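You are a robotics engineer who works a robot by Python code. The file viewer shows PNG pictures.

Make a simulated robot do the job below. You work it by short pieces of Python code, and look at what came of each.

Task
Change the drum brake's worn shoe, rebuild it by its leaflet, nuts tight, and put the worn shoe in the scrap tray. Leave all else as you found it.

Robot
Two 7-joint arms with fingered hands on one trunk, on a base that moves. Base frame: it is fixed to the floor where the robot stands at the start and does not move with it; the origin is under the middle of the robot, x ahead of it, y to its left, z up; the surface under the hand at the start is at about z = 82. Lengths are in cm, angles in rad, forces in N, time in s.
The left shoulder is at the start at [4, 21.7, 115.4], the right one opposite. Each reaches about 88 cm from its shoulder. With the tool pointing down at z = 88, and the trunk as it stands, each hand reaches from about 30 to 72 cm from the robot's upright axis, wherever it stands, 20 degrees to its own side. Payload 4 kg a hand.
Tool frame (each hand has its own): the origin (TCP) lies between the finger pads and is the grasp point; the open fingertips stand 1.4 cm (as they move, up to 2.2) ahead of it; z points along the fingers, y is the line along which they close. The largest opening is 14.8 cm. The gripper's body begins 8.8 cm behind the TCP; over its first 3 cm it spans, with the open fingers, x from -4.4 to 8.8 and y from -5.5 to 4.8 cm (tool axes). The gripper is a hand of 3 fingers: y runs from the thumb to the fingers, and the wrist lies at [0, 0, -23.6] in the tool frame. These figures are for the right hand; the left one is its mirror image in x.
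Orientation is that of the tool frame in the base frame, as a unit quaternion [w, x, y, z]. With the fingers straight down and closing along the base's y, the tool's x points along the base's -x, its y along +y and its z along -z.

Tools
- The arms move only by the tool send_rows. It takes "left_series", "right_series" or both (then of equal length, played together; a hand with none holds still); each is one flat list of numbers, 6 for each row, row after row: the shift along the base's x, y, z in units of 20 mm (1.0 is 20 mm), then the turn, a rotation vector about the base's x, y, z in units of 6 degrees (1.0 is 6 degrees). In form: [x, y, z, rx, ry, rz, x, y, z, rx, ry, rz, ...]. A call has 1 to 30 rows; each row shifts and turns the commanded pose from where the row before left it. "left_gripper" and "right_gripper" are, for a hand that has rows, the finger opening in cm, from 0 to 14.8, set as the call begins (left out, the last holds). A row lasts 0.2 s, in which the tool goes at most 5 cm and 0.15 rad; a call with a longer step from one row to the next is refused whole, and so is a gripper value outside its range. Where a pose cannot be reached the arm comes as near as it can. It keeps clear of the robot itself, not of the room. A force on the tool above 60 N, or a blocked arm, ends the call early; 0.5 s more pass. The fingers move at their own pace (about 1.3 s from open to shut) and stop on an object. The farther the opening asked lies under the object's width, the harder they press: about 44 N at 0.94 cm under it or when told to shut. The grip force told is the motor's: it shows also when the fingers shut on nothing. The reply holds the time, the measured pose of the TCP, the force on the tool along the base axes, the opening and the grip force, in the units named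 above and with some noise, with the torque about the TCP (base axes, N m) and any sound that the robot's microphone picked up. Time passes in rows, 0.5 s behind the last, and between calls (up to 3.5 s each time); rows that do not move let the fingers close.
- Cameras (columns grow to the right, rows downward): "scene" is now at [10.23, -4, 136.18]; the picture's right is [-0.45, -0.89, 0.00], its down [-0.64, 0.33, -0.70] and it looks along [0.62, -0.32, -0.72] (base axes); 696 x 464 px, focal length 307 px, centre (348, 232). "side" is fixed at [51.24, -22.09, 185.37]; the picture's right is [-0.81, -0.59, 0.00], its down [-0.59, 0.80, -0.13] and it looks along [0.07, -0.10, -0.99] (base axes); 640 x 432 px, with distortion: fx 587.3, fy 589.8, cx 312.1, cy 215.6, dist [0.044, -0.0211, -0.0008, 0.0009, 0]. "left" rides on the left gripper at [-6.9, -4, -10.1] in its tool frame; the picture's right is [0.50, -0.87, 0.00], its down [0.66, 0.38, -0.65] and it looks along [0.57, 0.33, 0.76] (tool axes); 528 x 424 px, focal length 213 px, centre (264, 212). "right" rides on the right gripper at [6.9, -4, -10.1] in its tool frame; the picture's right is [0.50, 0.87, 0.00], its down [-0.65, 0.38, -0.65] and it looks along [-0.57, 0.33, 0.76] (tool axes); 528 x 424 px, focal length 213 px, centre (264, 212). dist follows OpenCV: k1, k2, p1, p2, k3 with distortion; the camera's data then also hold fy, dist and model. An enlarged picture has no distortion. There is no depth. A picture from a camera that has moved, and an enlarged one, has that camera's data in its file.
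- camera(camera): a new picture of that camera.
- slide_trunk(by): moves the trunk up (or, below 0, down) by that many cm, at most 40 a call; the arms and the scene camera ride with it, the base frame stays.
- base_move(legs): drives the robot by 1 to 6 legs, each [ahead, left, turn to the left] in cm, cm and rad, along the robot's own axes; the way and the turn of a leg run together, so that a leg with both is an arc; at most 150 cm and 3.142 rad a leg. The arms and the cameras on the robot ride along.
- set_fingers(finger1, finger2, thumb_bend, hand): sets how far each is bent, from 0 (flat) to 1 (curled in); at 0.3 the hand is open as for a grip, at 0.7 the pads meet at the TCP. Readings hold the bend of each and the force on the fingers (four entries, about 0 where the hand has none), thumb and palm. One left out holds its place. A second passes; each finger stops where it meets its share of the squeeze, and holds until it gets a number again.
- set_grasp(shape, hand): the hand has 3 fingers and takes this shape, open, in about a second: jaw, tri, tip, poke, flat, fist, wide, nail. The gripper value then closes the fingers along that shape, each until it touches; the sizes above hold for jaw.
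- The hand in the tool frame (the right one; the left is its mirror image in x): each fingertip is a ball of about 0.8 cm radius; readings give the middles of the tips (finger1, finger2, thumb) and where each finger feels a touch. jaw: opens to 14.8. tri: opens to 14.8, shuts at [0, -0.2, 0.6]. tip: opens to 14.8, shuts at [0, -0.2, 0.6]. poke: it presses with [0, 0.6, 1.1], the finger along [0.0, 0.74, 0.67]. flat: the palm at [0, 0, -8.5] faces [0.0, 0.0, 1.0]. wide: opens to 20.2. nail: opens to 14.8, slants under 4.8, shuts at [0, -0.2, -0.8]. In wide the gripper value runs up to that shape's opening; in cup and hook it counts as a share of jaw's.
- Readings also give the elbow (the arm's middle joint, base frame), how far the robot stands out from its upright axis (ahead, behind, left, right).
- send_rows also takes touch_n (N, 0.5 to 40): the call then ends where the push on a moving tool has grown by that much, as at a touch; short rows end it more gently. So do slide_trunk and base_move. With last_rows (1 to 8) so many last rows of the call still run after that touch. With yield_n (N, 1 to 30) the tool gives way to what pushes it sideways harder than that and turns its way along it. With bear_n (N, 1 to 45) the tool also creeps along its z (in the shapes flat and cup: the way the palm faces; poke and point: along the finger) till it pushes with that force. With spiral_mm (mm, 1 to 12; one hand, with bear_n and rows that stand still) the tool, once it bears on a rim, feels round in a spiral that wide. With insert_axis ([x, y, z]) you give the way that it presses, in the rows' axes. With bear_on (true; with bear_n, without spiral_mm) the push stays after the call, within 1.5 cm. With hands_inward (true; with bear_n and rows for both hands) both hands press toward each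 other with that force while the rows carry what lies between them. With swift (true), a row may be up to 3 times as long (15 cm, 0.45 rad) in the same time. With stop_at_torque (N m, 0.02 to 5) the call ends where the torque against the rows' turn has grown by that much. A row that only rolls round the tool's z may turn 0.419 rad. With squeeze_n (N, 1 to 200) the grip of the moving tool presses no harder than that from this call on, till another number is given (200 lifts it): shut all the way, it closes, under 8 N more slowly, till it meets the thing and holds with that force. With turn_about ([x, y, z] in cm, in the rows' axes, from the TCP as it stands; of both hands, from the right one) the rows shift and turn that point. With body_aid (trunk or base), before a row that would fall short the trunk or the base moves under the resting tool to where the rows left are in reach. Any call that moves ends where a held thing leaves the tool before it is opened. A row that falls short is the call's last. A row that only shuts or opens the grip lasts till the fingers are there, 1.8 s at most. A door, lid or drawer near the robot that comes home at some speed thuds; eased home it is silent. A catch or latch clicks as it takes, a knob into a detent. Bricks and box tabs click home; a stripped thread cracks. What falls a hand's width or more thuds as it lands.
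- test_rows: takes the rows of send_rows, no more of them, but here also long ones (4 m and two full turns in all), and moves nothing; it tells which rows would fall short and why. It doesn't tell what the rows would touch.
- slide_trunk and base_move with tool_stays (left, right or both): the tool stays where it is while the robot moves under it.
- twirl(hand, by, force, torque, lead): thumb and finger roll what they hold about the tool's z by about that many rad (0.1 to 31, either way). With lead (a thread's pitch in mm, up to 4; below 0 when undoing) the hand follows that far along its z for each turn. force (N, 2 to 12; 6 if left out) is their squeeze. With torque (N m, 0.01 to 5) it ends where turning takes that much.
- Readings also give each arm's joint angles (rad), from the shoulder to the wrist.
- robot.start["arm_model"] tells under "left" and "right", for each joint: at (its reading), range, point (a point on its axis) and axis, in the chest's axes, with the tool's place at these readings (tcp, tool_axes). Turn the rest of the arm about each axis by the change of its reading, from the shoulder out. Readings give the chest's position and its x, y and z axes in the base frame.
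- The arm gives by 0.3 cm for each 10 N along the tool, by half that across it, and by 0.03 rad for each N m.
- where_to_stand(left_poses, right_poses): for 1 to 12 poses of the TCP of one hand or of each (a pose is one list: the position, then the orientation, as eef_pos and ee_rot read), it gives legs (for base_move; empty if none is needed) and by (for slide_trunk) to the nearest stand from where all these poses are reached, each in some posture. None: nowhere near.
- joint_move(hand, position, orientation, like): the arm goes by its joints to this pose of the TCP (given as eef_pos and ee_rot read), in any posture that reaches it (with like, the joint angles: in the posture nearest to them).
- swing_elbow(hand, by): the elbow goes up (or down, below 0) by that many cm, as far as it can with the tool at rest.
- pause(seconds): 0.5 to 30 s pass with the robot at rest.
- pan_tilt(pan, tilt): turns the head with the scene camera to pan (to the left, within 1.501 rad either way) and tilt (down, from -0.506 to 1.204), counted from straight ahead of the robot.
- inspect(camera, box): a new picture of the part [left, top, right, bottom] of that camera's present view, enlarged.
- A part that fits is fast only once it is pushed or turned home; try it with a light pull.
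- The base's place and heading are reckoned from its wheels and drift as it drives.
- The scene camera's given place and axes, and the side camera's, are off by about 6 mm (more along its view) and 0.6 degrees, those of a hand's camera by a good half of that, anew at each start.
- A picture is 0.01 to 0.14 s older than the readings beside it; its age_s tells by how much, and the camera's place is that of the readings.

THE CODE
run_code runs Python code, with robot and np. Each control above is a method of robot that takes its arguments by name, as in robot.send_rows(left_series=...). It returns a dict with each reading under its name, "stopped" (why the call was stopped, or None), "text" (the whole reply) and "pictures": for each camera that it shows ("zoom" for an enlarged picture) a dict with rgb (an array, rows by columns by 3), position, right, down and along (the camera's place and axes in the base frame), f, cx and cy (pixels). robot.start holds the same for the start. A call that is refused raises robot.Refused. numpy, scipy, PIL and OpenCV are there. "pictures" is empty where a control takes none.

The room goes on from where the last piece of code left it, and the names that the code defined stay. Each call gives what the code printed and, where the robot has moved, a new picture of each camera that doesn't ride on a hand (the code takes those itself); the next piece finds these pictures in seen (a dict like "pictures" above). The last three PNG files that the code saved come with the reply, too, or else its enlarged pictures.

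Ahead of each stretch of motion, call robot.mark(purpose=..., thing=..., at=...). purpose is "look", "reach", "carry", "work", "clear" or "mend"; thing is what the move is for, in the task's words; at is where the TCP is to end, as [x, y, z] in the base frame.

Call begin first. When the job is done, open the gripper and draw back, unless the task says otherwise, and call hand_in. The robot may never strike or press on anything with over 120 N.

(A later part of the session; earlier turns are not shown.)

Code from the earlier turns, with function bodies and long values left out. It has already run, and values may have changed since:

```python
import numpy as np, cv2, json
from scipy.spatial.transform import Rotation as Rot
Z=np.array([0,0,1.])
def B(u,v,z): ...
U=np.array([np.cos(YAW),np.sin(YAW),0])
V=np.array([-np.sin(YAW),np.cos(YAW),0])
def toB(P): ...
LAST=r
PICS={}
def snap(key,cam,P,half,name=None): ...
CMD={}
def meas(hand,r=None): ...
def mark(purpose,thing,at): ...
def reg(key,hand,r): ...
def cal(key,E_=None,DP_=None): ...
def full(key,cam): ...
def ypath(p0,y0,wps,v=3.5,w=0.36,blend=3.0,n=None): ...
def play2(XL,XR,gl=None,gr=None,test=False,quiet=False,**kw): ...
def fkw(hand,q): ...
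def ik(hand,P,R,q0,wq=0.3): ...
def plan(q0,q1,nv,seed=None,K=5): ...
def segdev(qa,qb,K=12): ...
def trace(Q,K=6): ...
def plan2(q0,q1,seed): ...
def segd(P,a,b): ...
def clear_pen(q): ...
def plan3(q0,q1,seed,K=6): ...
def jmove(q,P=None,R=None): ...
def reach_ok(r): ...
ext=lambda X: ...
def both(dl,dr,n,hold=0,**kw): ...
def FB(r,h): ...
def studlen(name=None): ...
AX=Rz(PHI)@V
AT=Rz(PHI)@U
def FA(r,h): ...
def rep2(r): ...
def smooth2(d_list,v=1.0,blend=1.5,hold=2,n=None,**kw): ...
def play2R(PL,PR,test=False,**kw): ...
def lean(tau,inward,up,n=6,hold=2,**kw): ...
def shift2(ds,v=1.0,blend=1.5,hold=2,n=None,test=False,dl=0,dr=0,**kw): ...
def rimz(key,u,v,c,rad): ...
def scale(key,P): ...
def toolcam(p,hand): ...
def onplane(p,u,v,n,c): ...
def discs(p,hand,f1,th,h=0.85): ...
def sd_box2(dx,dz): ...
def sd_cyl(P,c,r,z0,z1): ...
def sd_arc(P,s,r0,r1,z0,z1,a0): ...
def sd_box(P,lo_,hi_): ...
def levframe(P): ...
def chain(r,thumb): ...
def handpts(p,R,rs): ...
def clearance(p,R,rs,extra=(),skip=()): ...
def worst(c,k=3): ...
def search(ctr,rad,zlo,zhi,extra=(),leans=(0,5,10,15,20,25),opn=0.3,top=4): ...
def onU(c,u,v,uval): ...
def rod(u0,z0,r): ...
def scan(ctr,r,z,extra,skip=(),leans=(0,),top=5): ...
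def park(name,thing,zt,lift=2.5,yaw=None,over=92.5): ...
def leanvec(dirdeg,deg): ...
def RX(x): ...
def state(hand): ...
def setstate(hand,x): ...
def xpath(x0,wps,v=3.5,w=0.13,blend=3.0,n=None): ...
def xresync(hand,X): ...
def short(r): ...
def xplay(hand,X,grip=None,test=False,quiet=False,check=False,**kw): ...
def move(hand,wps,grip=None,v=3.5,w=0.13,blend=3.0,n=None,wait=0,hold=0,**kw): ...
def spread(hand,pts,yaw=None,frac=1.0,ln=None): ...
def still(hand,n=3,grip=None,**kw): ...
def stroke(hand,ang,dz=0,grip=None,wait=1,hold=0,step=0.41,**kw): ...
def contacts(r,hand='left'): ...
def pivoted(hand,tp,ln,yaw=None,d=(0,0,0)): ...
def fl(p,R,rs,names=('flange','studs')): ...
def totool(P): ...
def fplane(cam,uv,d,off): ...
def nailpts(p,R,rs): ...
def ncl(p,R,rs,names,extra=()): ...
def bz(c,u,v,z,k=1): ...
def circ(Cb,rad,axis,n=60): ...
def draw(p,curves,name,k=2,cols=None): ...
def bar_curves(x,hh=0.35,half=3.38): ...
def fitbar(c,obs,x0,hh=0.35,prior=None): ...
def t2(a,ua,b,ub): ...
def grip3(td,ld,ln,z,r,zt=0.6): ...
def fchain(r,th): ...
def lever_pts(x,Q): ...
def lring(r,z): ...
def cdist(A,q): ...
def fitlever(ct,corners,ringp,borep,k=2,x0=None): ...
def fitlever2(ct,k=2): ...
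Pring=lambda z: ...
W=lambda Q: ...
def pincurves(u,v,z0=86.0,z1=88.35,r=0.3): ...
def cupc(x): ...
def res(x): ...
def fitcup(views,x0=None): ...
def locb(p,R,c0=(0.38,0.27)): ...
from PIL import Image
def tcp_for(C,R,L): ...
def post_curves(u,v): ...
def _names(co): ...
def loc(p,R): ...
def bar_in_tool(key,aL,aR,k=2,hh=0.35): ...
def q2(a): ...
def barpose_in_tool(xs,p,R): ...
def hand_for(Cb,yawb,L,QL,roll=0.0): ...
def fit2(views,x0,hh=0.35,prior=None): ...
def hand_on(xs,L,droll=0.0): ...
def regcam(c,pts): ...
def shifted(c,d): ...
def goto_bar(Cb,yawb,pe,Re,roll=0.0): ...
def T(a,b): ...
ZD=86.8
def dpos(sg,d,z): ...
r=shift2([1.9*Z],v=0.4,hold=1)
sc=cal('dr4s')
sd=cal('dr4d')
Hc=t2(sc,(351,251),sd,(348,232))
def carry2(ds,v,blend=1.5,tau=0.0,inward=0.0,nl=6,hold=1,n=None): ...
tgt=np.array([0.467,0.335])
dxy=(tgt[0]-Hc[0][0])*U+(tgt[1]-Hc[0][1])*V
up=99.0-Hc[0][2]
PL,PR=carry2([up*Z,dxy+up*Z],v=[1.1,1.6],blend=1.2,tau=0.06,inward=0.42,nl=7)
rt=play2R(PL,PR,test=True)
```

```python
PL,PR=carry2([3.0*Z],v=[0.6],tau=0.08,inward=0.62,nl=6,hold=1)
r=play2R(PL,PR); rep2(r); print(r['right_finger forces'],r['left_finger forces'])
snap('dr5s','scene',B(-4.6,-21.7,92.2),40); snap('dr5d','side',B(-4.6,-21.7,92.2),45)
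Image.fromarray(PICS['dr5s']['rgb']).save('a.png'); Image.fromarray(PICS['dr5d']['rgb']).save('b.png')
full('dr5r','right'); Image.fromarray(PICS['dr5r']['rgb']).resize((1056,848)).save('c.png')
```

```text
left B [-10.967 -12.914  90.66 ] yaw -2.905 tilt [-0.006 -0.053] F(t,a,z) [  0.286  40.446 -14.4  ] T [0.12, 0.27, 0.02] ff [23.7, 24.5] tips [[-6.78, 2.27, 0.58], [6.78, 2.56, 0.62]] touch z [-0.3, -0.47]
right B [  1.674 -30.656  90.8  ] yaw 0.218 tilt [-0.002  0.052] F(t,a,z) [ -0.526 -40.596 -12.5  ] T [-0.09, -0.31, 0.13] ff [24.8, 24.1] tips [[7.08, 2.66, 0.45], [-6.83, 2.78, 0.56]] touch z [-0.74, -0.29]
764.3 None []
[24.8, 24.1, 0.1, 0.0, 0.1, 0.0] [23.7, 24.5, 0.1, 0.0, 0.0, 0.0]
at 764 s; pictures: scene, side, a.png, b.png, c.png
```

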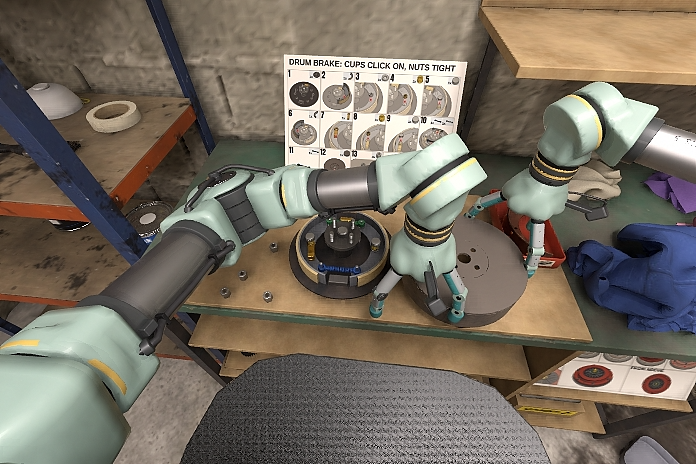

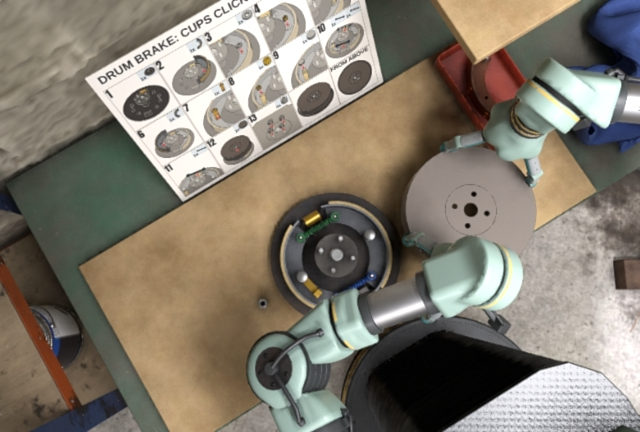

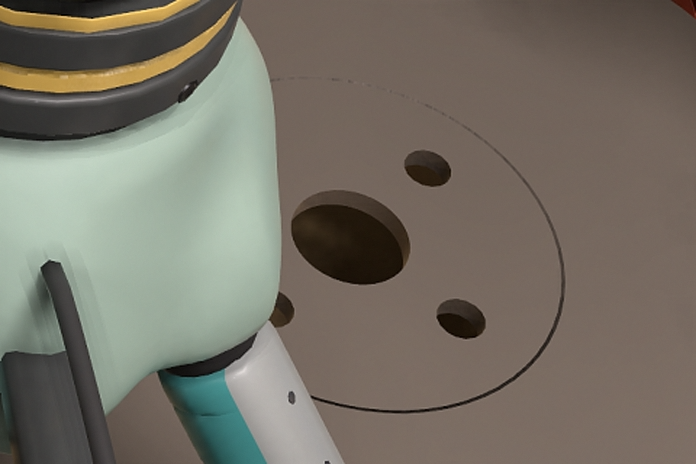

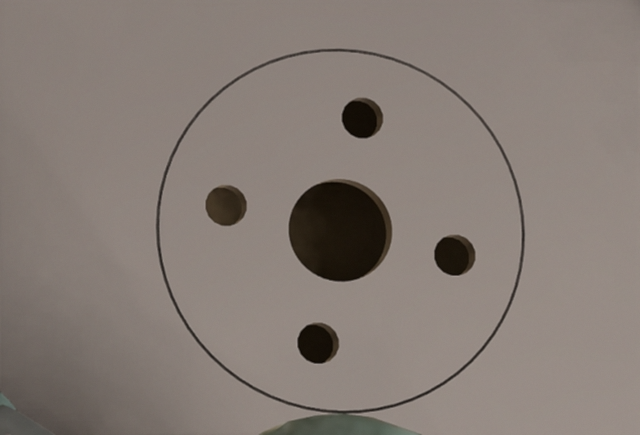

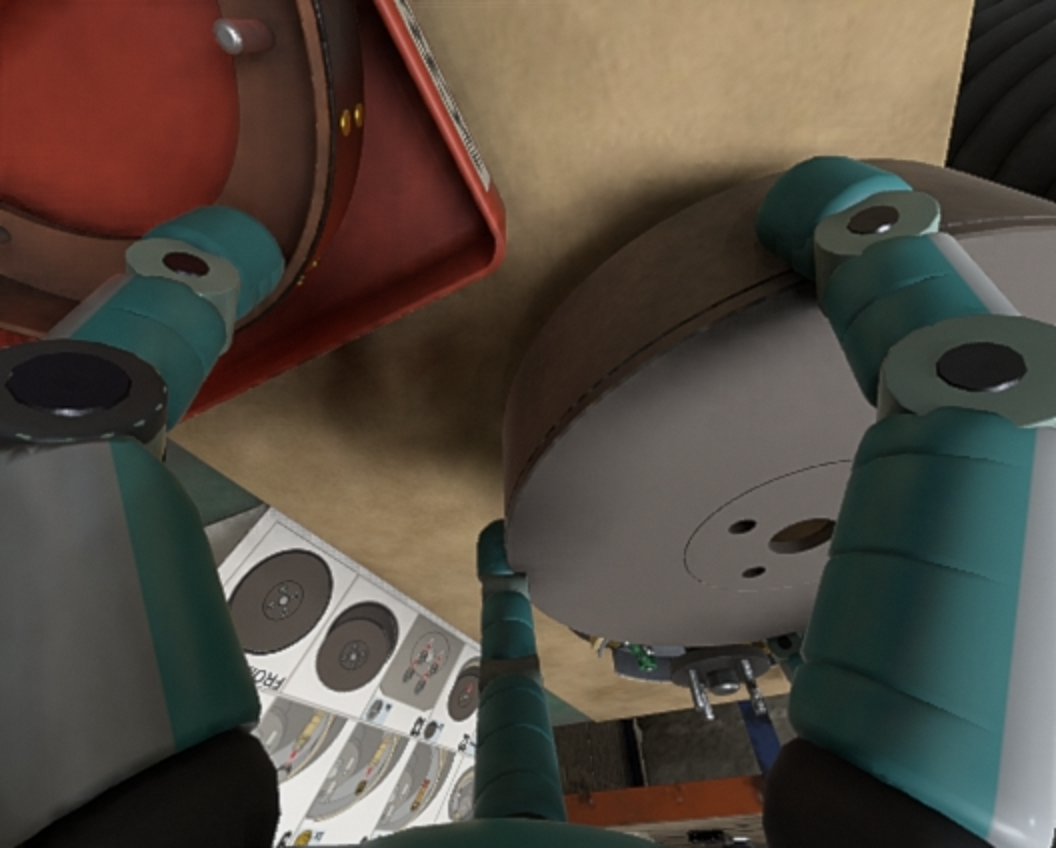

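```python
sc=cal('dr5s'); sd=cal('dr5d')
Hc=t2(sc,(350,237),sd,(340,230)); print(Hc,t2(sc,(427,168),sd,(362,118)),t2(sc,(461,318),sd,(455,255)))
Hs=np.array([bz(sd,*a,Hc[0][2]) for a in [(226,205),(362,118),(318,343),(455,255)]]); print(Hs,Hs.mean(0))
d_=Hs[0]+Hs[1]-Hs[2]-Hs[3]; d2_=Hs[0]+Hs[2]-Hs[1]-Hs[3]; print(np.degrees(np.arctan2(d_[1],d_[0])),np.degrees(np.arctan2(-d2_[0],d2_[1])))
```

```text
(array([ -4.7 , -21.63,  92.01]), [0.0, 0.0]) (array([ -2.84, -23.42,  92.1 ]), [0.0, 0.0]) (array([ -6.51, -23.5 ,  92.04]), [0.01, 0.01])
[[ -2.9  -19.78  92.01]
 [ -2.84 -23.45  92.01]
 [ -6.56 -19.82  92.01]
 [ -6.51 -23.51  92.01]] [ -4.703 -21.64   92.01 ]
0.7816128961520724 0.8562590405200131
at 764 s; pictures: none, as the robot has not moved
```

```python
C0=np.array([-4.70,-21.635,92.03]); dxy=(tgt[0]-C0[0])*U+(tgt[1]-C0[1])*V
up=99.1-C0[2]
PL,PR=carry2([up*Z+0.04*dxy,dxy+up*Z,dxy+(94.1-C0[2])*Z],v=[1.2,1.7,1.0],blend=1.0,tau=0.0,inward=0.15,nl=20,hold=1)
def twist2(PL,PR,ang):
    n=len(PL); out=[[],[]]
    for i in range(n):
        c_=(PL[i][0]+PR[i][0])/2; Q=Rot.from_rotvec([0,0,ang*min(1,(i+1)/max(n-3,1))]).as_matrix()
        for o,PP in zip(out,(PL,PR)): o.append((c_+Q@(PP[i][0]-c_),Q@PP[i][1]))
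    return out
PL,PR=twist2(PL,PR,np.radians(-0.7))
print(len(PL)); assert reach_ok(play2R(PL,PR,test=True))
mark('carry','drum',PL[-1][0])
r=play2R(PL,PR); rep2(r); print(r['right_finger forces'],r['left_finger forces'])
snap('dr6s','scene',B(0.47,0.33,94),36); snap('dr6d','side',B(0.47,0.33,94),45)
Image.fromarray(PICS['dr6s']['rgb']).save('a.png'); Image.fromarray(PICS['dr6d']['rgb']).save('b.png')
full('dr6r','right'); reg('dr6r','right',r); Image.fromarray(PICS['dr6r']['rgb']).resize((1056,848)).save('c.png')
```

```text
27
27 every row is in reach
left B [-4.818  7.874 93.56 ] yaw -2.923 tilt [ 0.016 -0.093] F(t,a,z) [-0.128  0.337 -0.2  ] T [-0.02, 0.0, -0.01] ff [0.0, 0.1] tips [[-6.36, 3.58, 0.63], [6.3, 3.53, 0.7]] touch z []
right B [ 5.609 -6.925 93.85 ] yaw 0.215 tilt [-0.03   0.075] F(t,a,z) [-0.001 -2.256  3.3  ] T [0.12, 0.26, 0.07] ff [3.9, 0.0] tips [[6.51, 3.7, 0.55], [-6.36, 3.63, 0.58]] touch z [1.37]
771.0 None []
[3.9, 0.0, 0.0, 0.1, 0.0, 0.0] [0.0, 0.1, 0.0, 0.0, 0.1, 0.1]
at 771 s; pictures: scene, side, a.png, b.png, c.png
```

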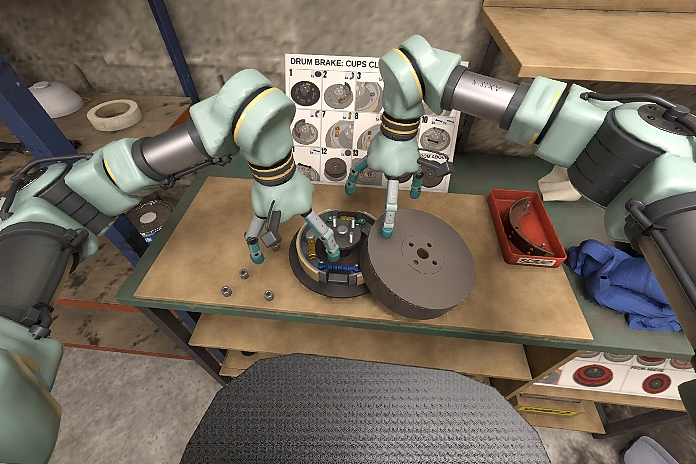

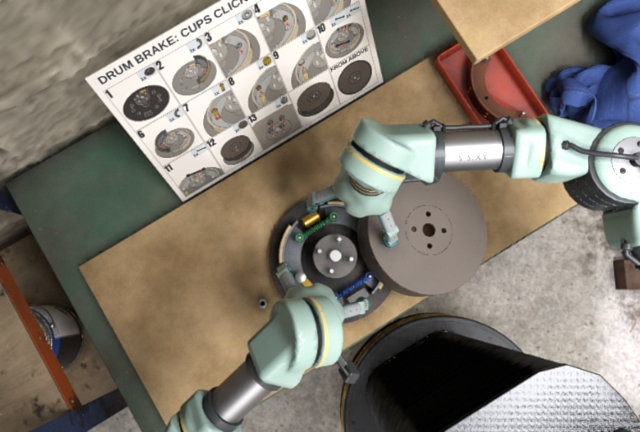

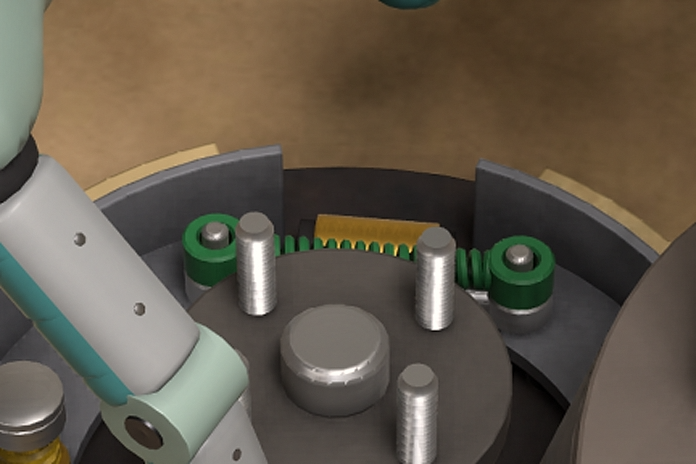

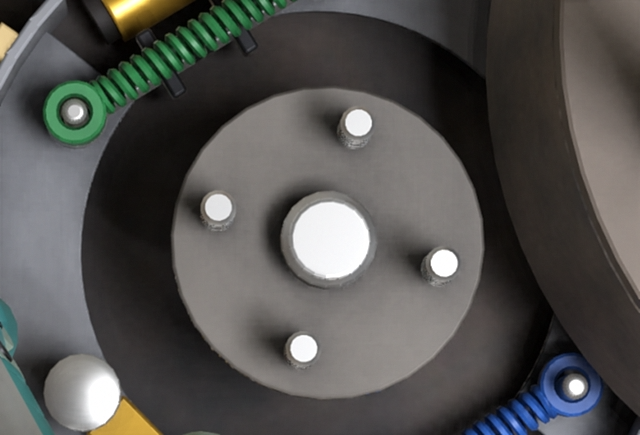

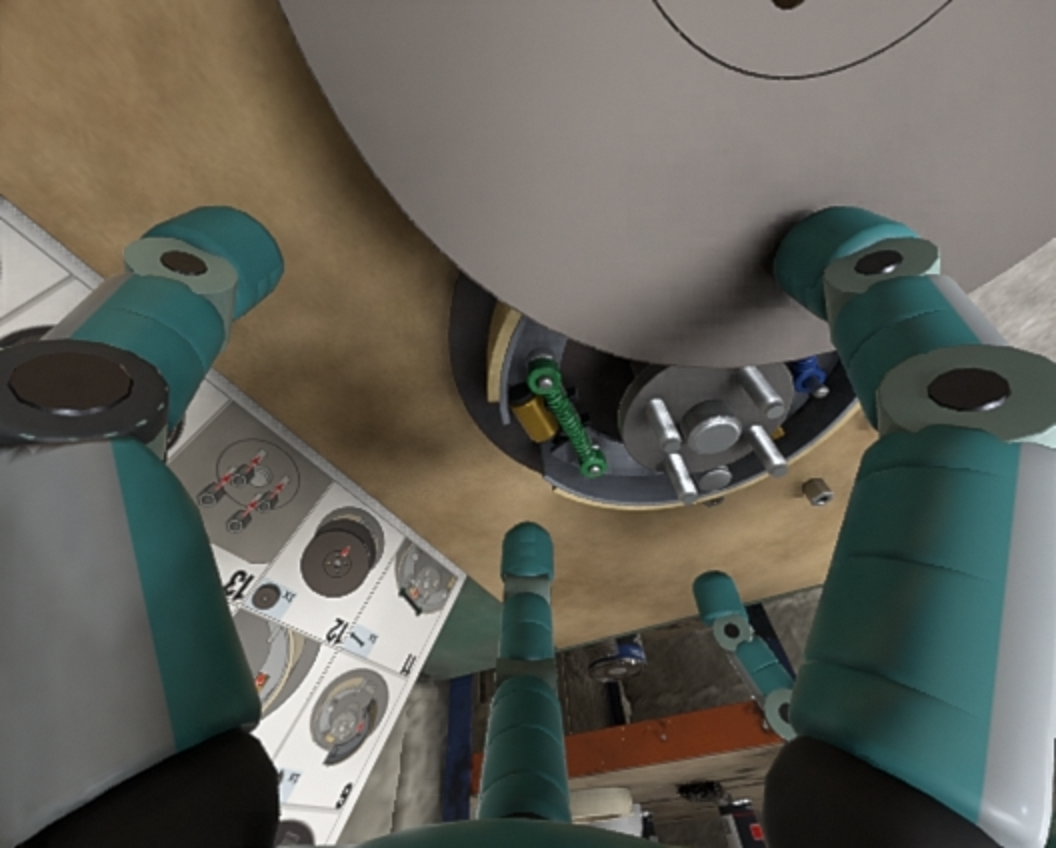

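```python
print(LAST['text'][-900:])
snap('f1s','scene',B(-1,-8,88),105); snap('f1d','side',B(-1,-8,88),135)
Image.fromarray(PICS['f1s']['rgb']).resize((1392,928),Image.LANCZOS).save('a.png'); Image.fromarray(PICS['f1d']['rgb']).resize((1280,870),Image.LANCZOS).save('b.png')
full('f1l','left'); reg('f1l','left',LAST); Image.fromarray(PICS['f1l']['rgb']).resize((1056,848)).save('c.png')
```

```text
]
right_ee_rot: [-0.011, -0.107, 0.993, 0.039]
right_force: [0.5, -2.2, 3.3]
right_wrist_torque: [0.12, 0.26, 0.07]
right_grip_width: 13.31
right_gripper_force: 0.0
right_shape: jaw
right_bend: [0.34, 0.34, 0.34]
right_finger forces: [3.9, 0.0, 0.0, 0.1, 0.0, 0.0]
right_fingertips: [[6.51, 3.7, 0.55], [-6.36, 3.63, 0.58], [0.0, -7.59, 0.63]]
right_touch: [[6.71, 4.29, 1.37], -, -]
right_joint angles: [1.604, 0.182, -1.545, 1.269, -2.1, 1.927, 1.424]
right_elbow: [31.2, -54.5, 116.48]
left joints allow a turn about the tool's z of: [6.109, -0.524]
right joints allow a turn about the tool's z of: [1.92, -4.363]
trunk travel left (down, up): [-32.3, 18.2]
robot x, y, heading: [3.11, -15.69, -0.402]
stands out: [62.2, 27.6, 48.3, 31.8]
chest position: [3.84, -15.65, 114.98]
chest axes: [[0.922, -0.3872, -0.0048], [0.3872, 0.922, -0.0007], [0.0047, -0.0013, 1.0]]
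head pan, tilt: [0.12, 0.848]
at 771 s; pictures: a.png, b.png, c.png
```

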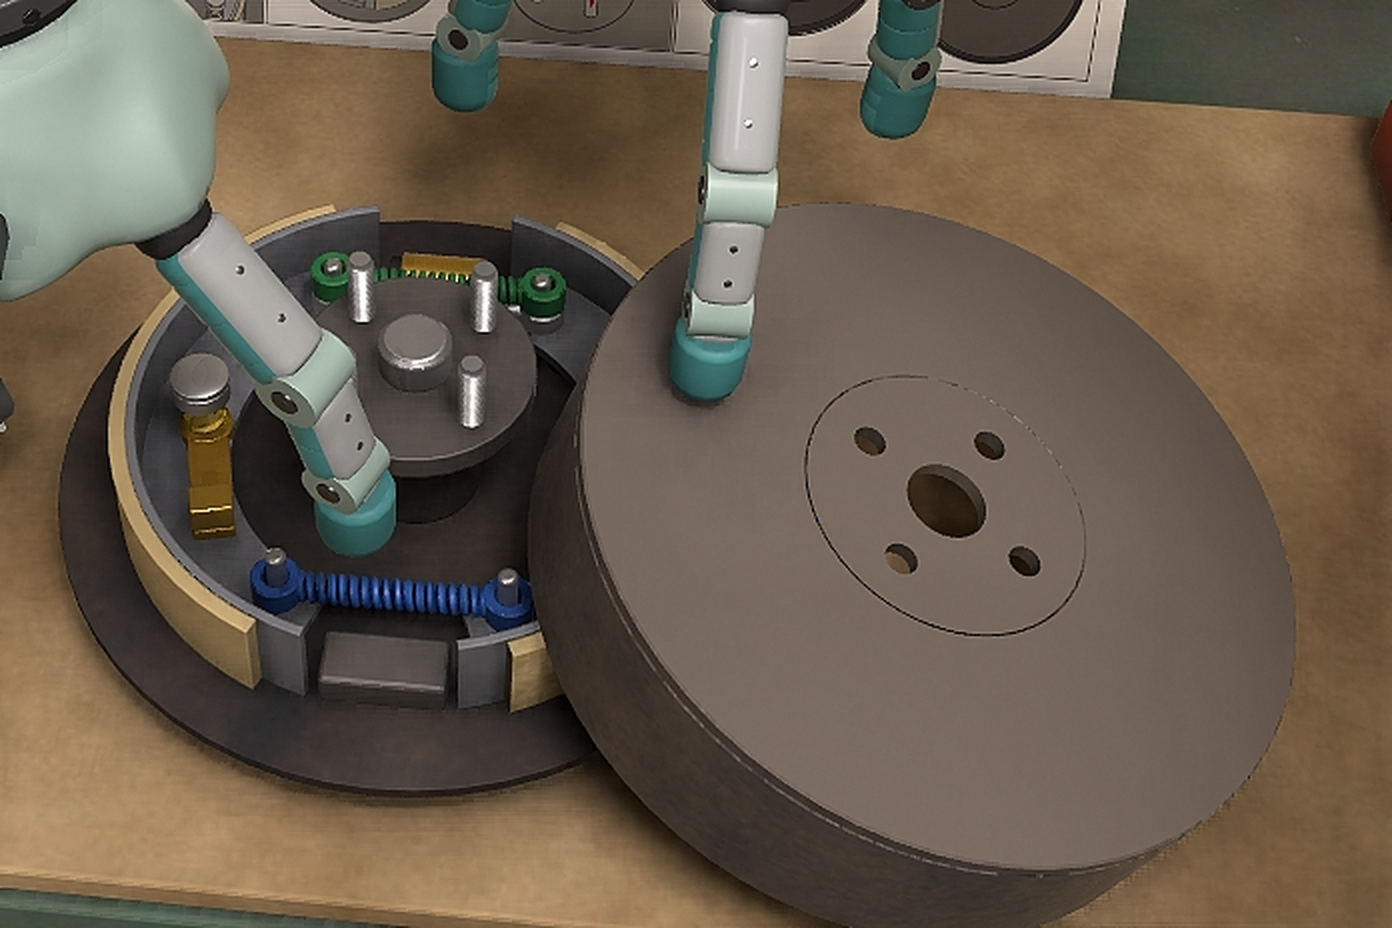

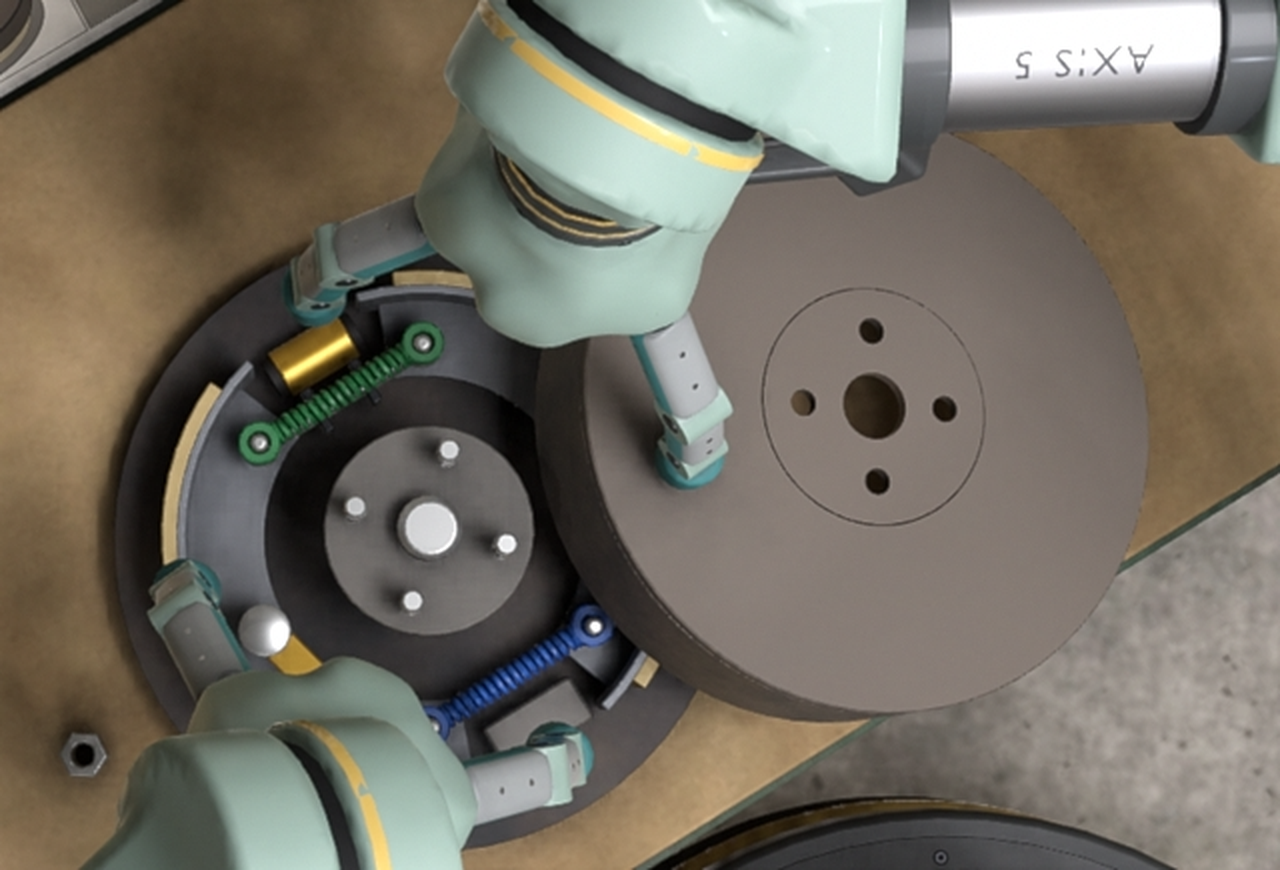

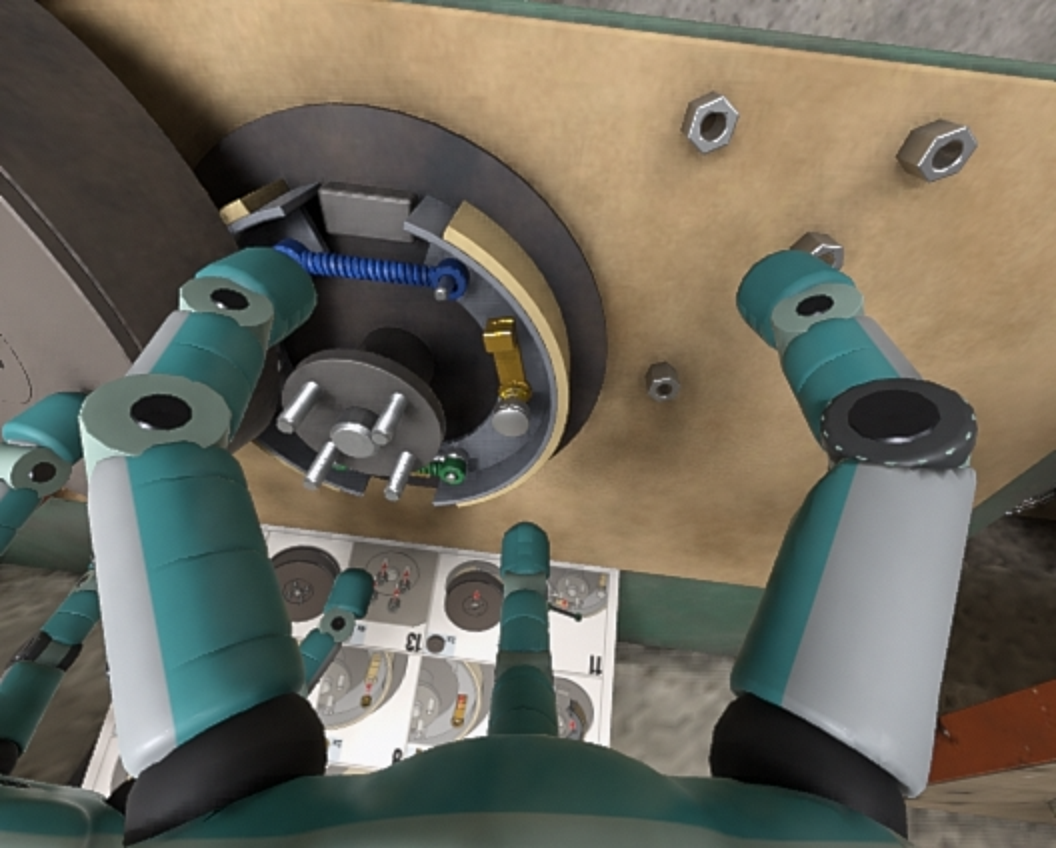

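```python
print([l for l in LAST['text'].split('\n') if not l.startswith(('left','right','chest','head','trunk','robot','stands','time'))])
sc=cal('f1s'); sd=cal('f1d')
H=[]
for n_,a,b in [('FL',(870,441),(803,402)),('FR',(989,446),(872,330)),('NL',(901,559),(877,482)),('NR',(1024,561),(944,408)),('C',(946,500),(874,406))]:
    X_,e=T(a,b); H.append(X_); print(n_,X_,e)
H=np.array(H); Cd=H[:4].mean(0); eu=H[0]+H[1]-H[2]-H[3]; ev=H[0]+H[2]-H[1]-H[3]; nd=np.cross(eu,ev); nd/=np.linalg.norm(nd)
print(Cd,nd,np.degrees(np.arccos(nd[2])),np.degrees(np.arctan2(eu[1],eu[0])))
for n_,a,b in [('sFL',(361,260),(355,506)),('sFR',(485,270),(449,449)),('sNR',(472,363),(507,543)),('hub',(414,341),(430,527)),('NR',(508,577),(595,626)),('FR',(542,281),(424,342)),('FL',(335,266),(259,442))]: print(n_,T(a,b))
def drum_curves(Cd,nd,Hh=5.1,Rr=10.27): return [circ(Cd,Rr,nd,90),circ(Cd-Hh*nd,Rr,nd,90),circ(Cd,4.05,nd)]
draw(sc,drum_curves(Cd,nd),'a.png'); draw(sd,drum_curves(Cd,nd),'b.png')
```

```text
[]
FL [ -2.54 -12.31  91.69] [0.0, 0.0]
FR [ -1.69 -15.79  90.86] [0.03, 0.03]
NL [ -6.13 -13.07  91.24] [0.0, 0.0]
NR [ -5.23 -16.55  90.39] [0.02, 0.02]
C [ -3.91 -14.41  91.09] [0.0, 0.0]
[ -3.897 -14.43   91.045] [-0.071 -0.251  0.965] 15.115986831310906 12.034376415838706
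sFL (array([ 2.33,  2.41, 92.29]), [0.01, 0.01])
sFR (array([ 2.31, -1.25, 92.28]), [0.01, 0.01])
sNR (array([-1.37, -1.23, 92.34]), [0.02, 0.02])
hub (array([ 0.46,  0.61, 91.03]), [0.03, 0.03])
NR (array([-5.36, -2.67, 87.85]), [0.02, 0.02])
FR (array([ 6.2 , -2.81, 87.9 ]), [0.04, 0.04])
FL (array([ 6.23,  3.93, 87.86]), [0.01, 0.01])
at 771 s; pictures: a.png, b.png
```

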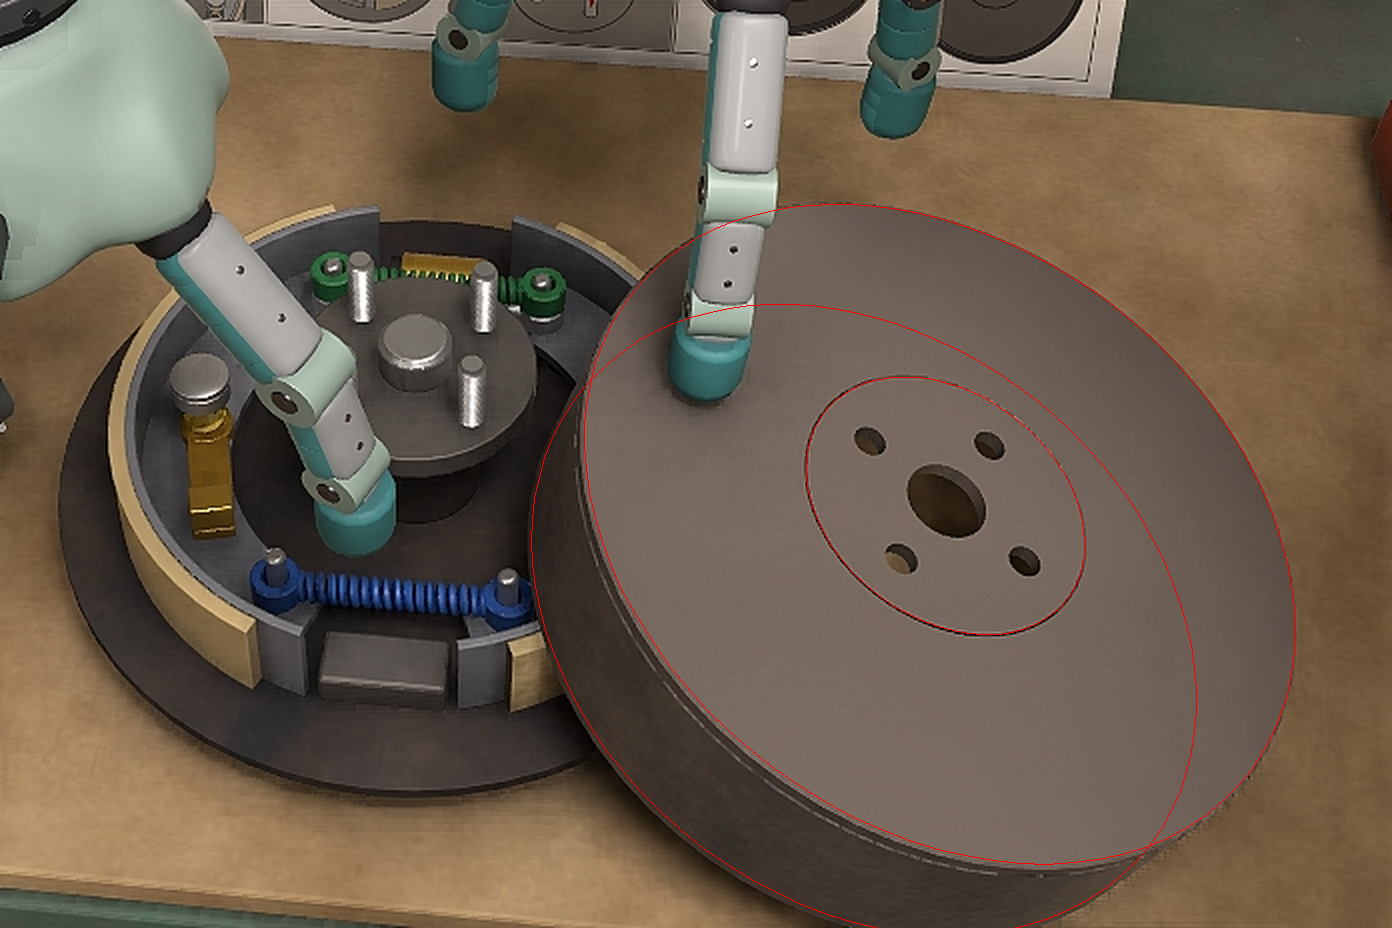

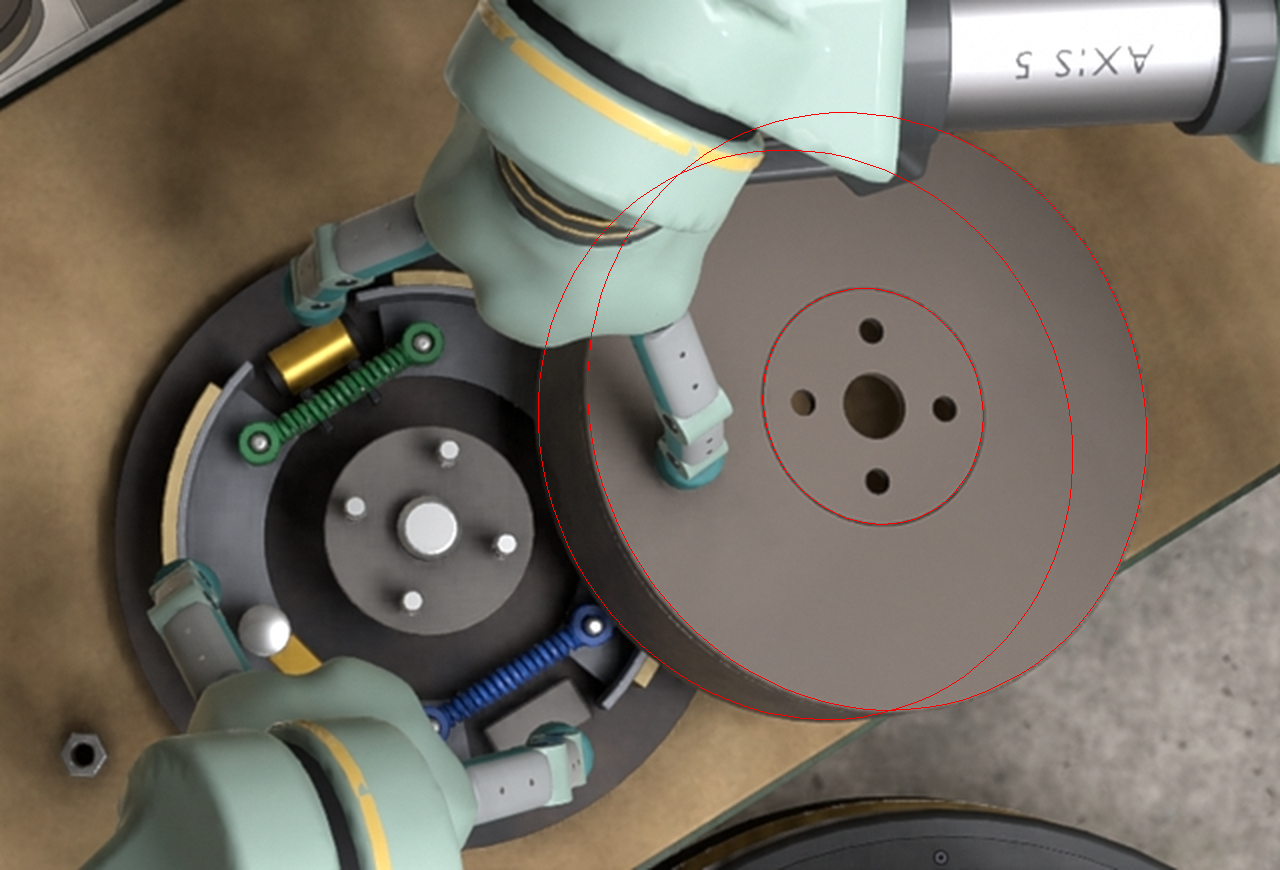

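```python
DC=Cd.copy(); DN=nd.copy(); DYAW=np.radians(12.0)
full('f2d','side'); full('f2s','scene'); sd=cal('f2d'); sc=cal('f2s')
snap('f3d','side',B(10.4,-24.3,117),60); snap('f3s','scene',B(10.4,-24.3,117),60)
p,R=meas('right'); Wr=p-23.6*R[:,2]; print(toB(Wr))
cur=[circ(toB(Wr),rad,[0,0,1.]) for rad in (0.2,4,6)]
draw(sd,cur+[np.array([B(10.4,-45,117),B(10.4,-24.3,117),B(25,-24.3,117)])],'a.png',k=2)
Image.fromarray(PICS['f3d']['rgb']).save('b.png'); Image.fromarray(PICS['f3s']['rgb']).save('c.png')
print('right cup',t2(cal('s_b'),q2((1088,441)),cal('s_c'),(935/2-.25,272*435/864-.25)))
```

```text
[  6.938  -8.299 117.372]
right cup (array([ 0.44, -6.21, 88.65]), [0.01, 0.01])
at 771 s; pictures: a.png, b.png, c.png
```

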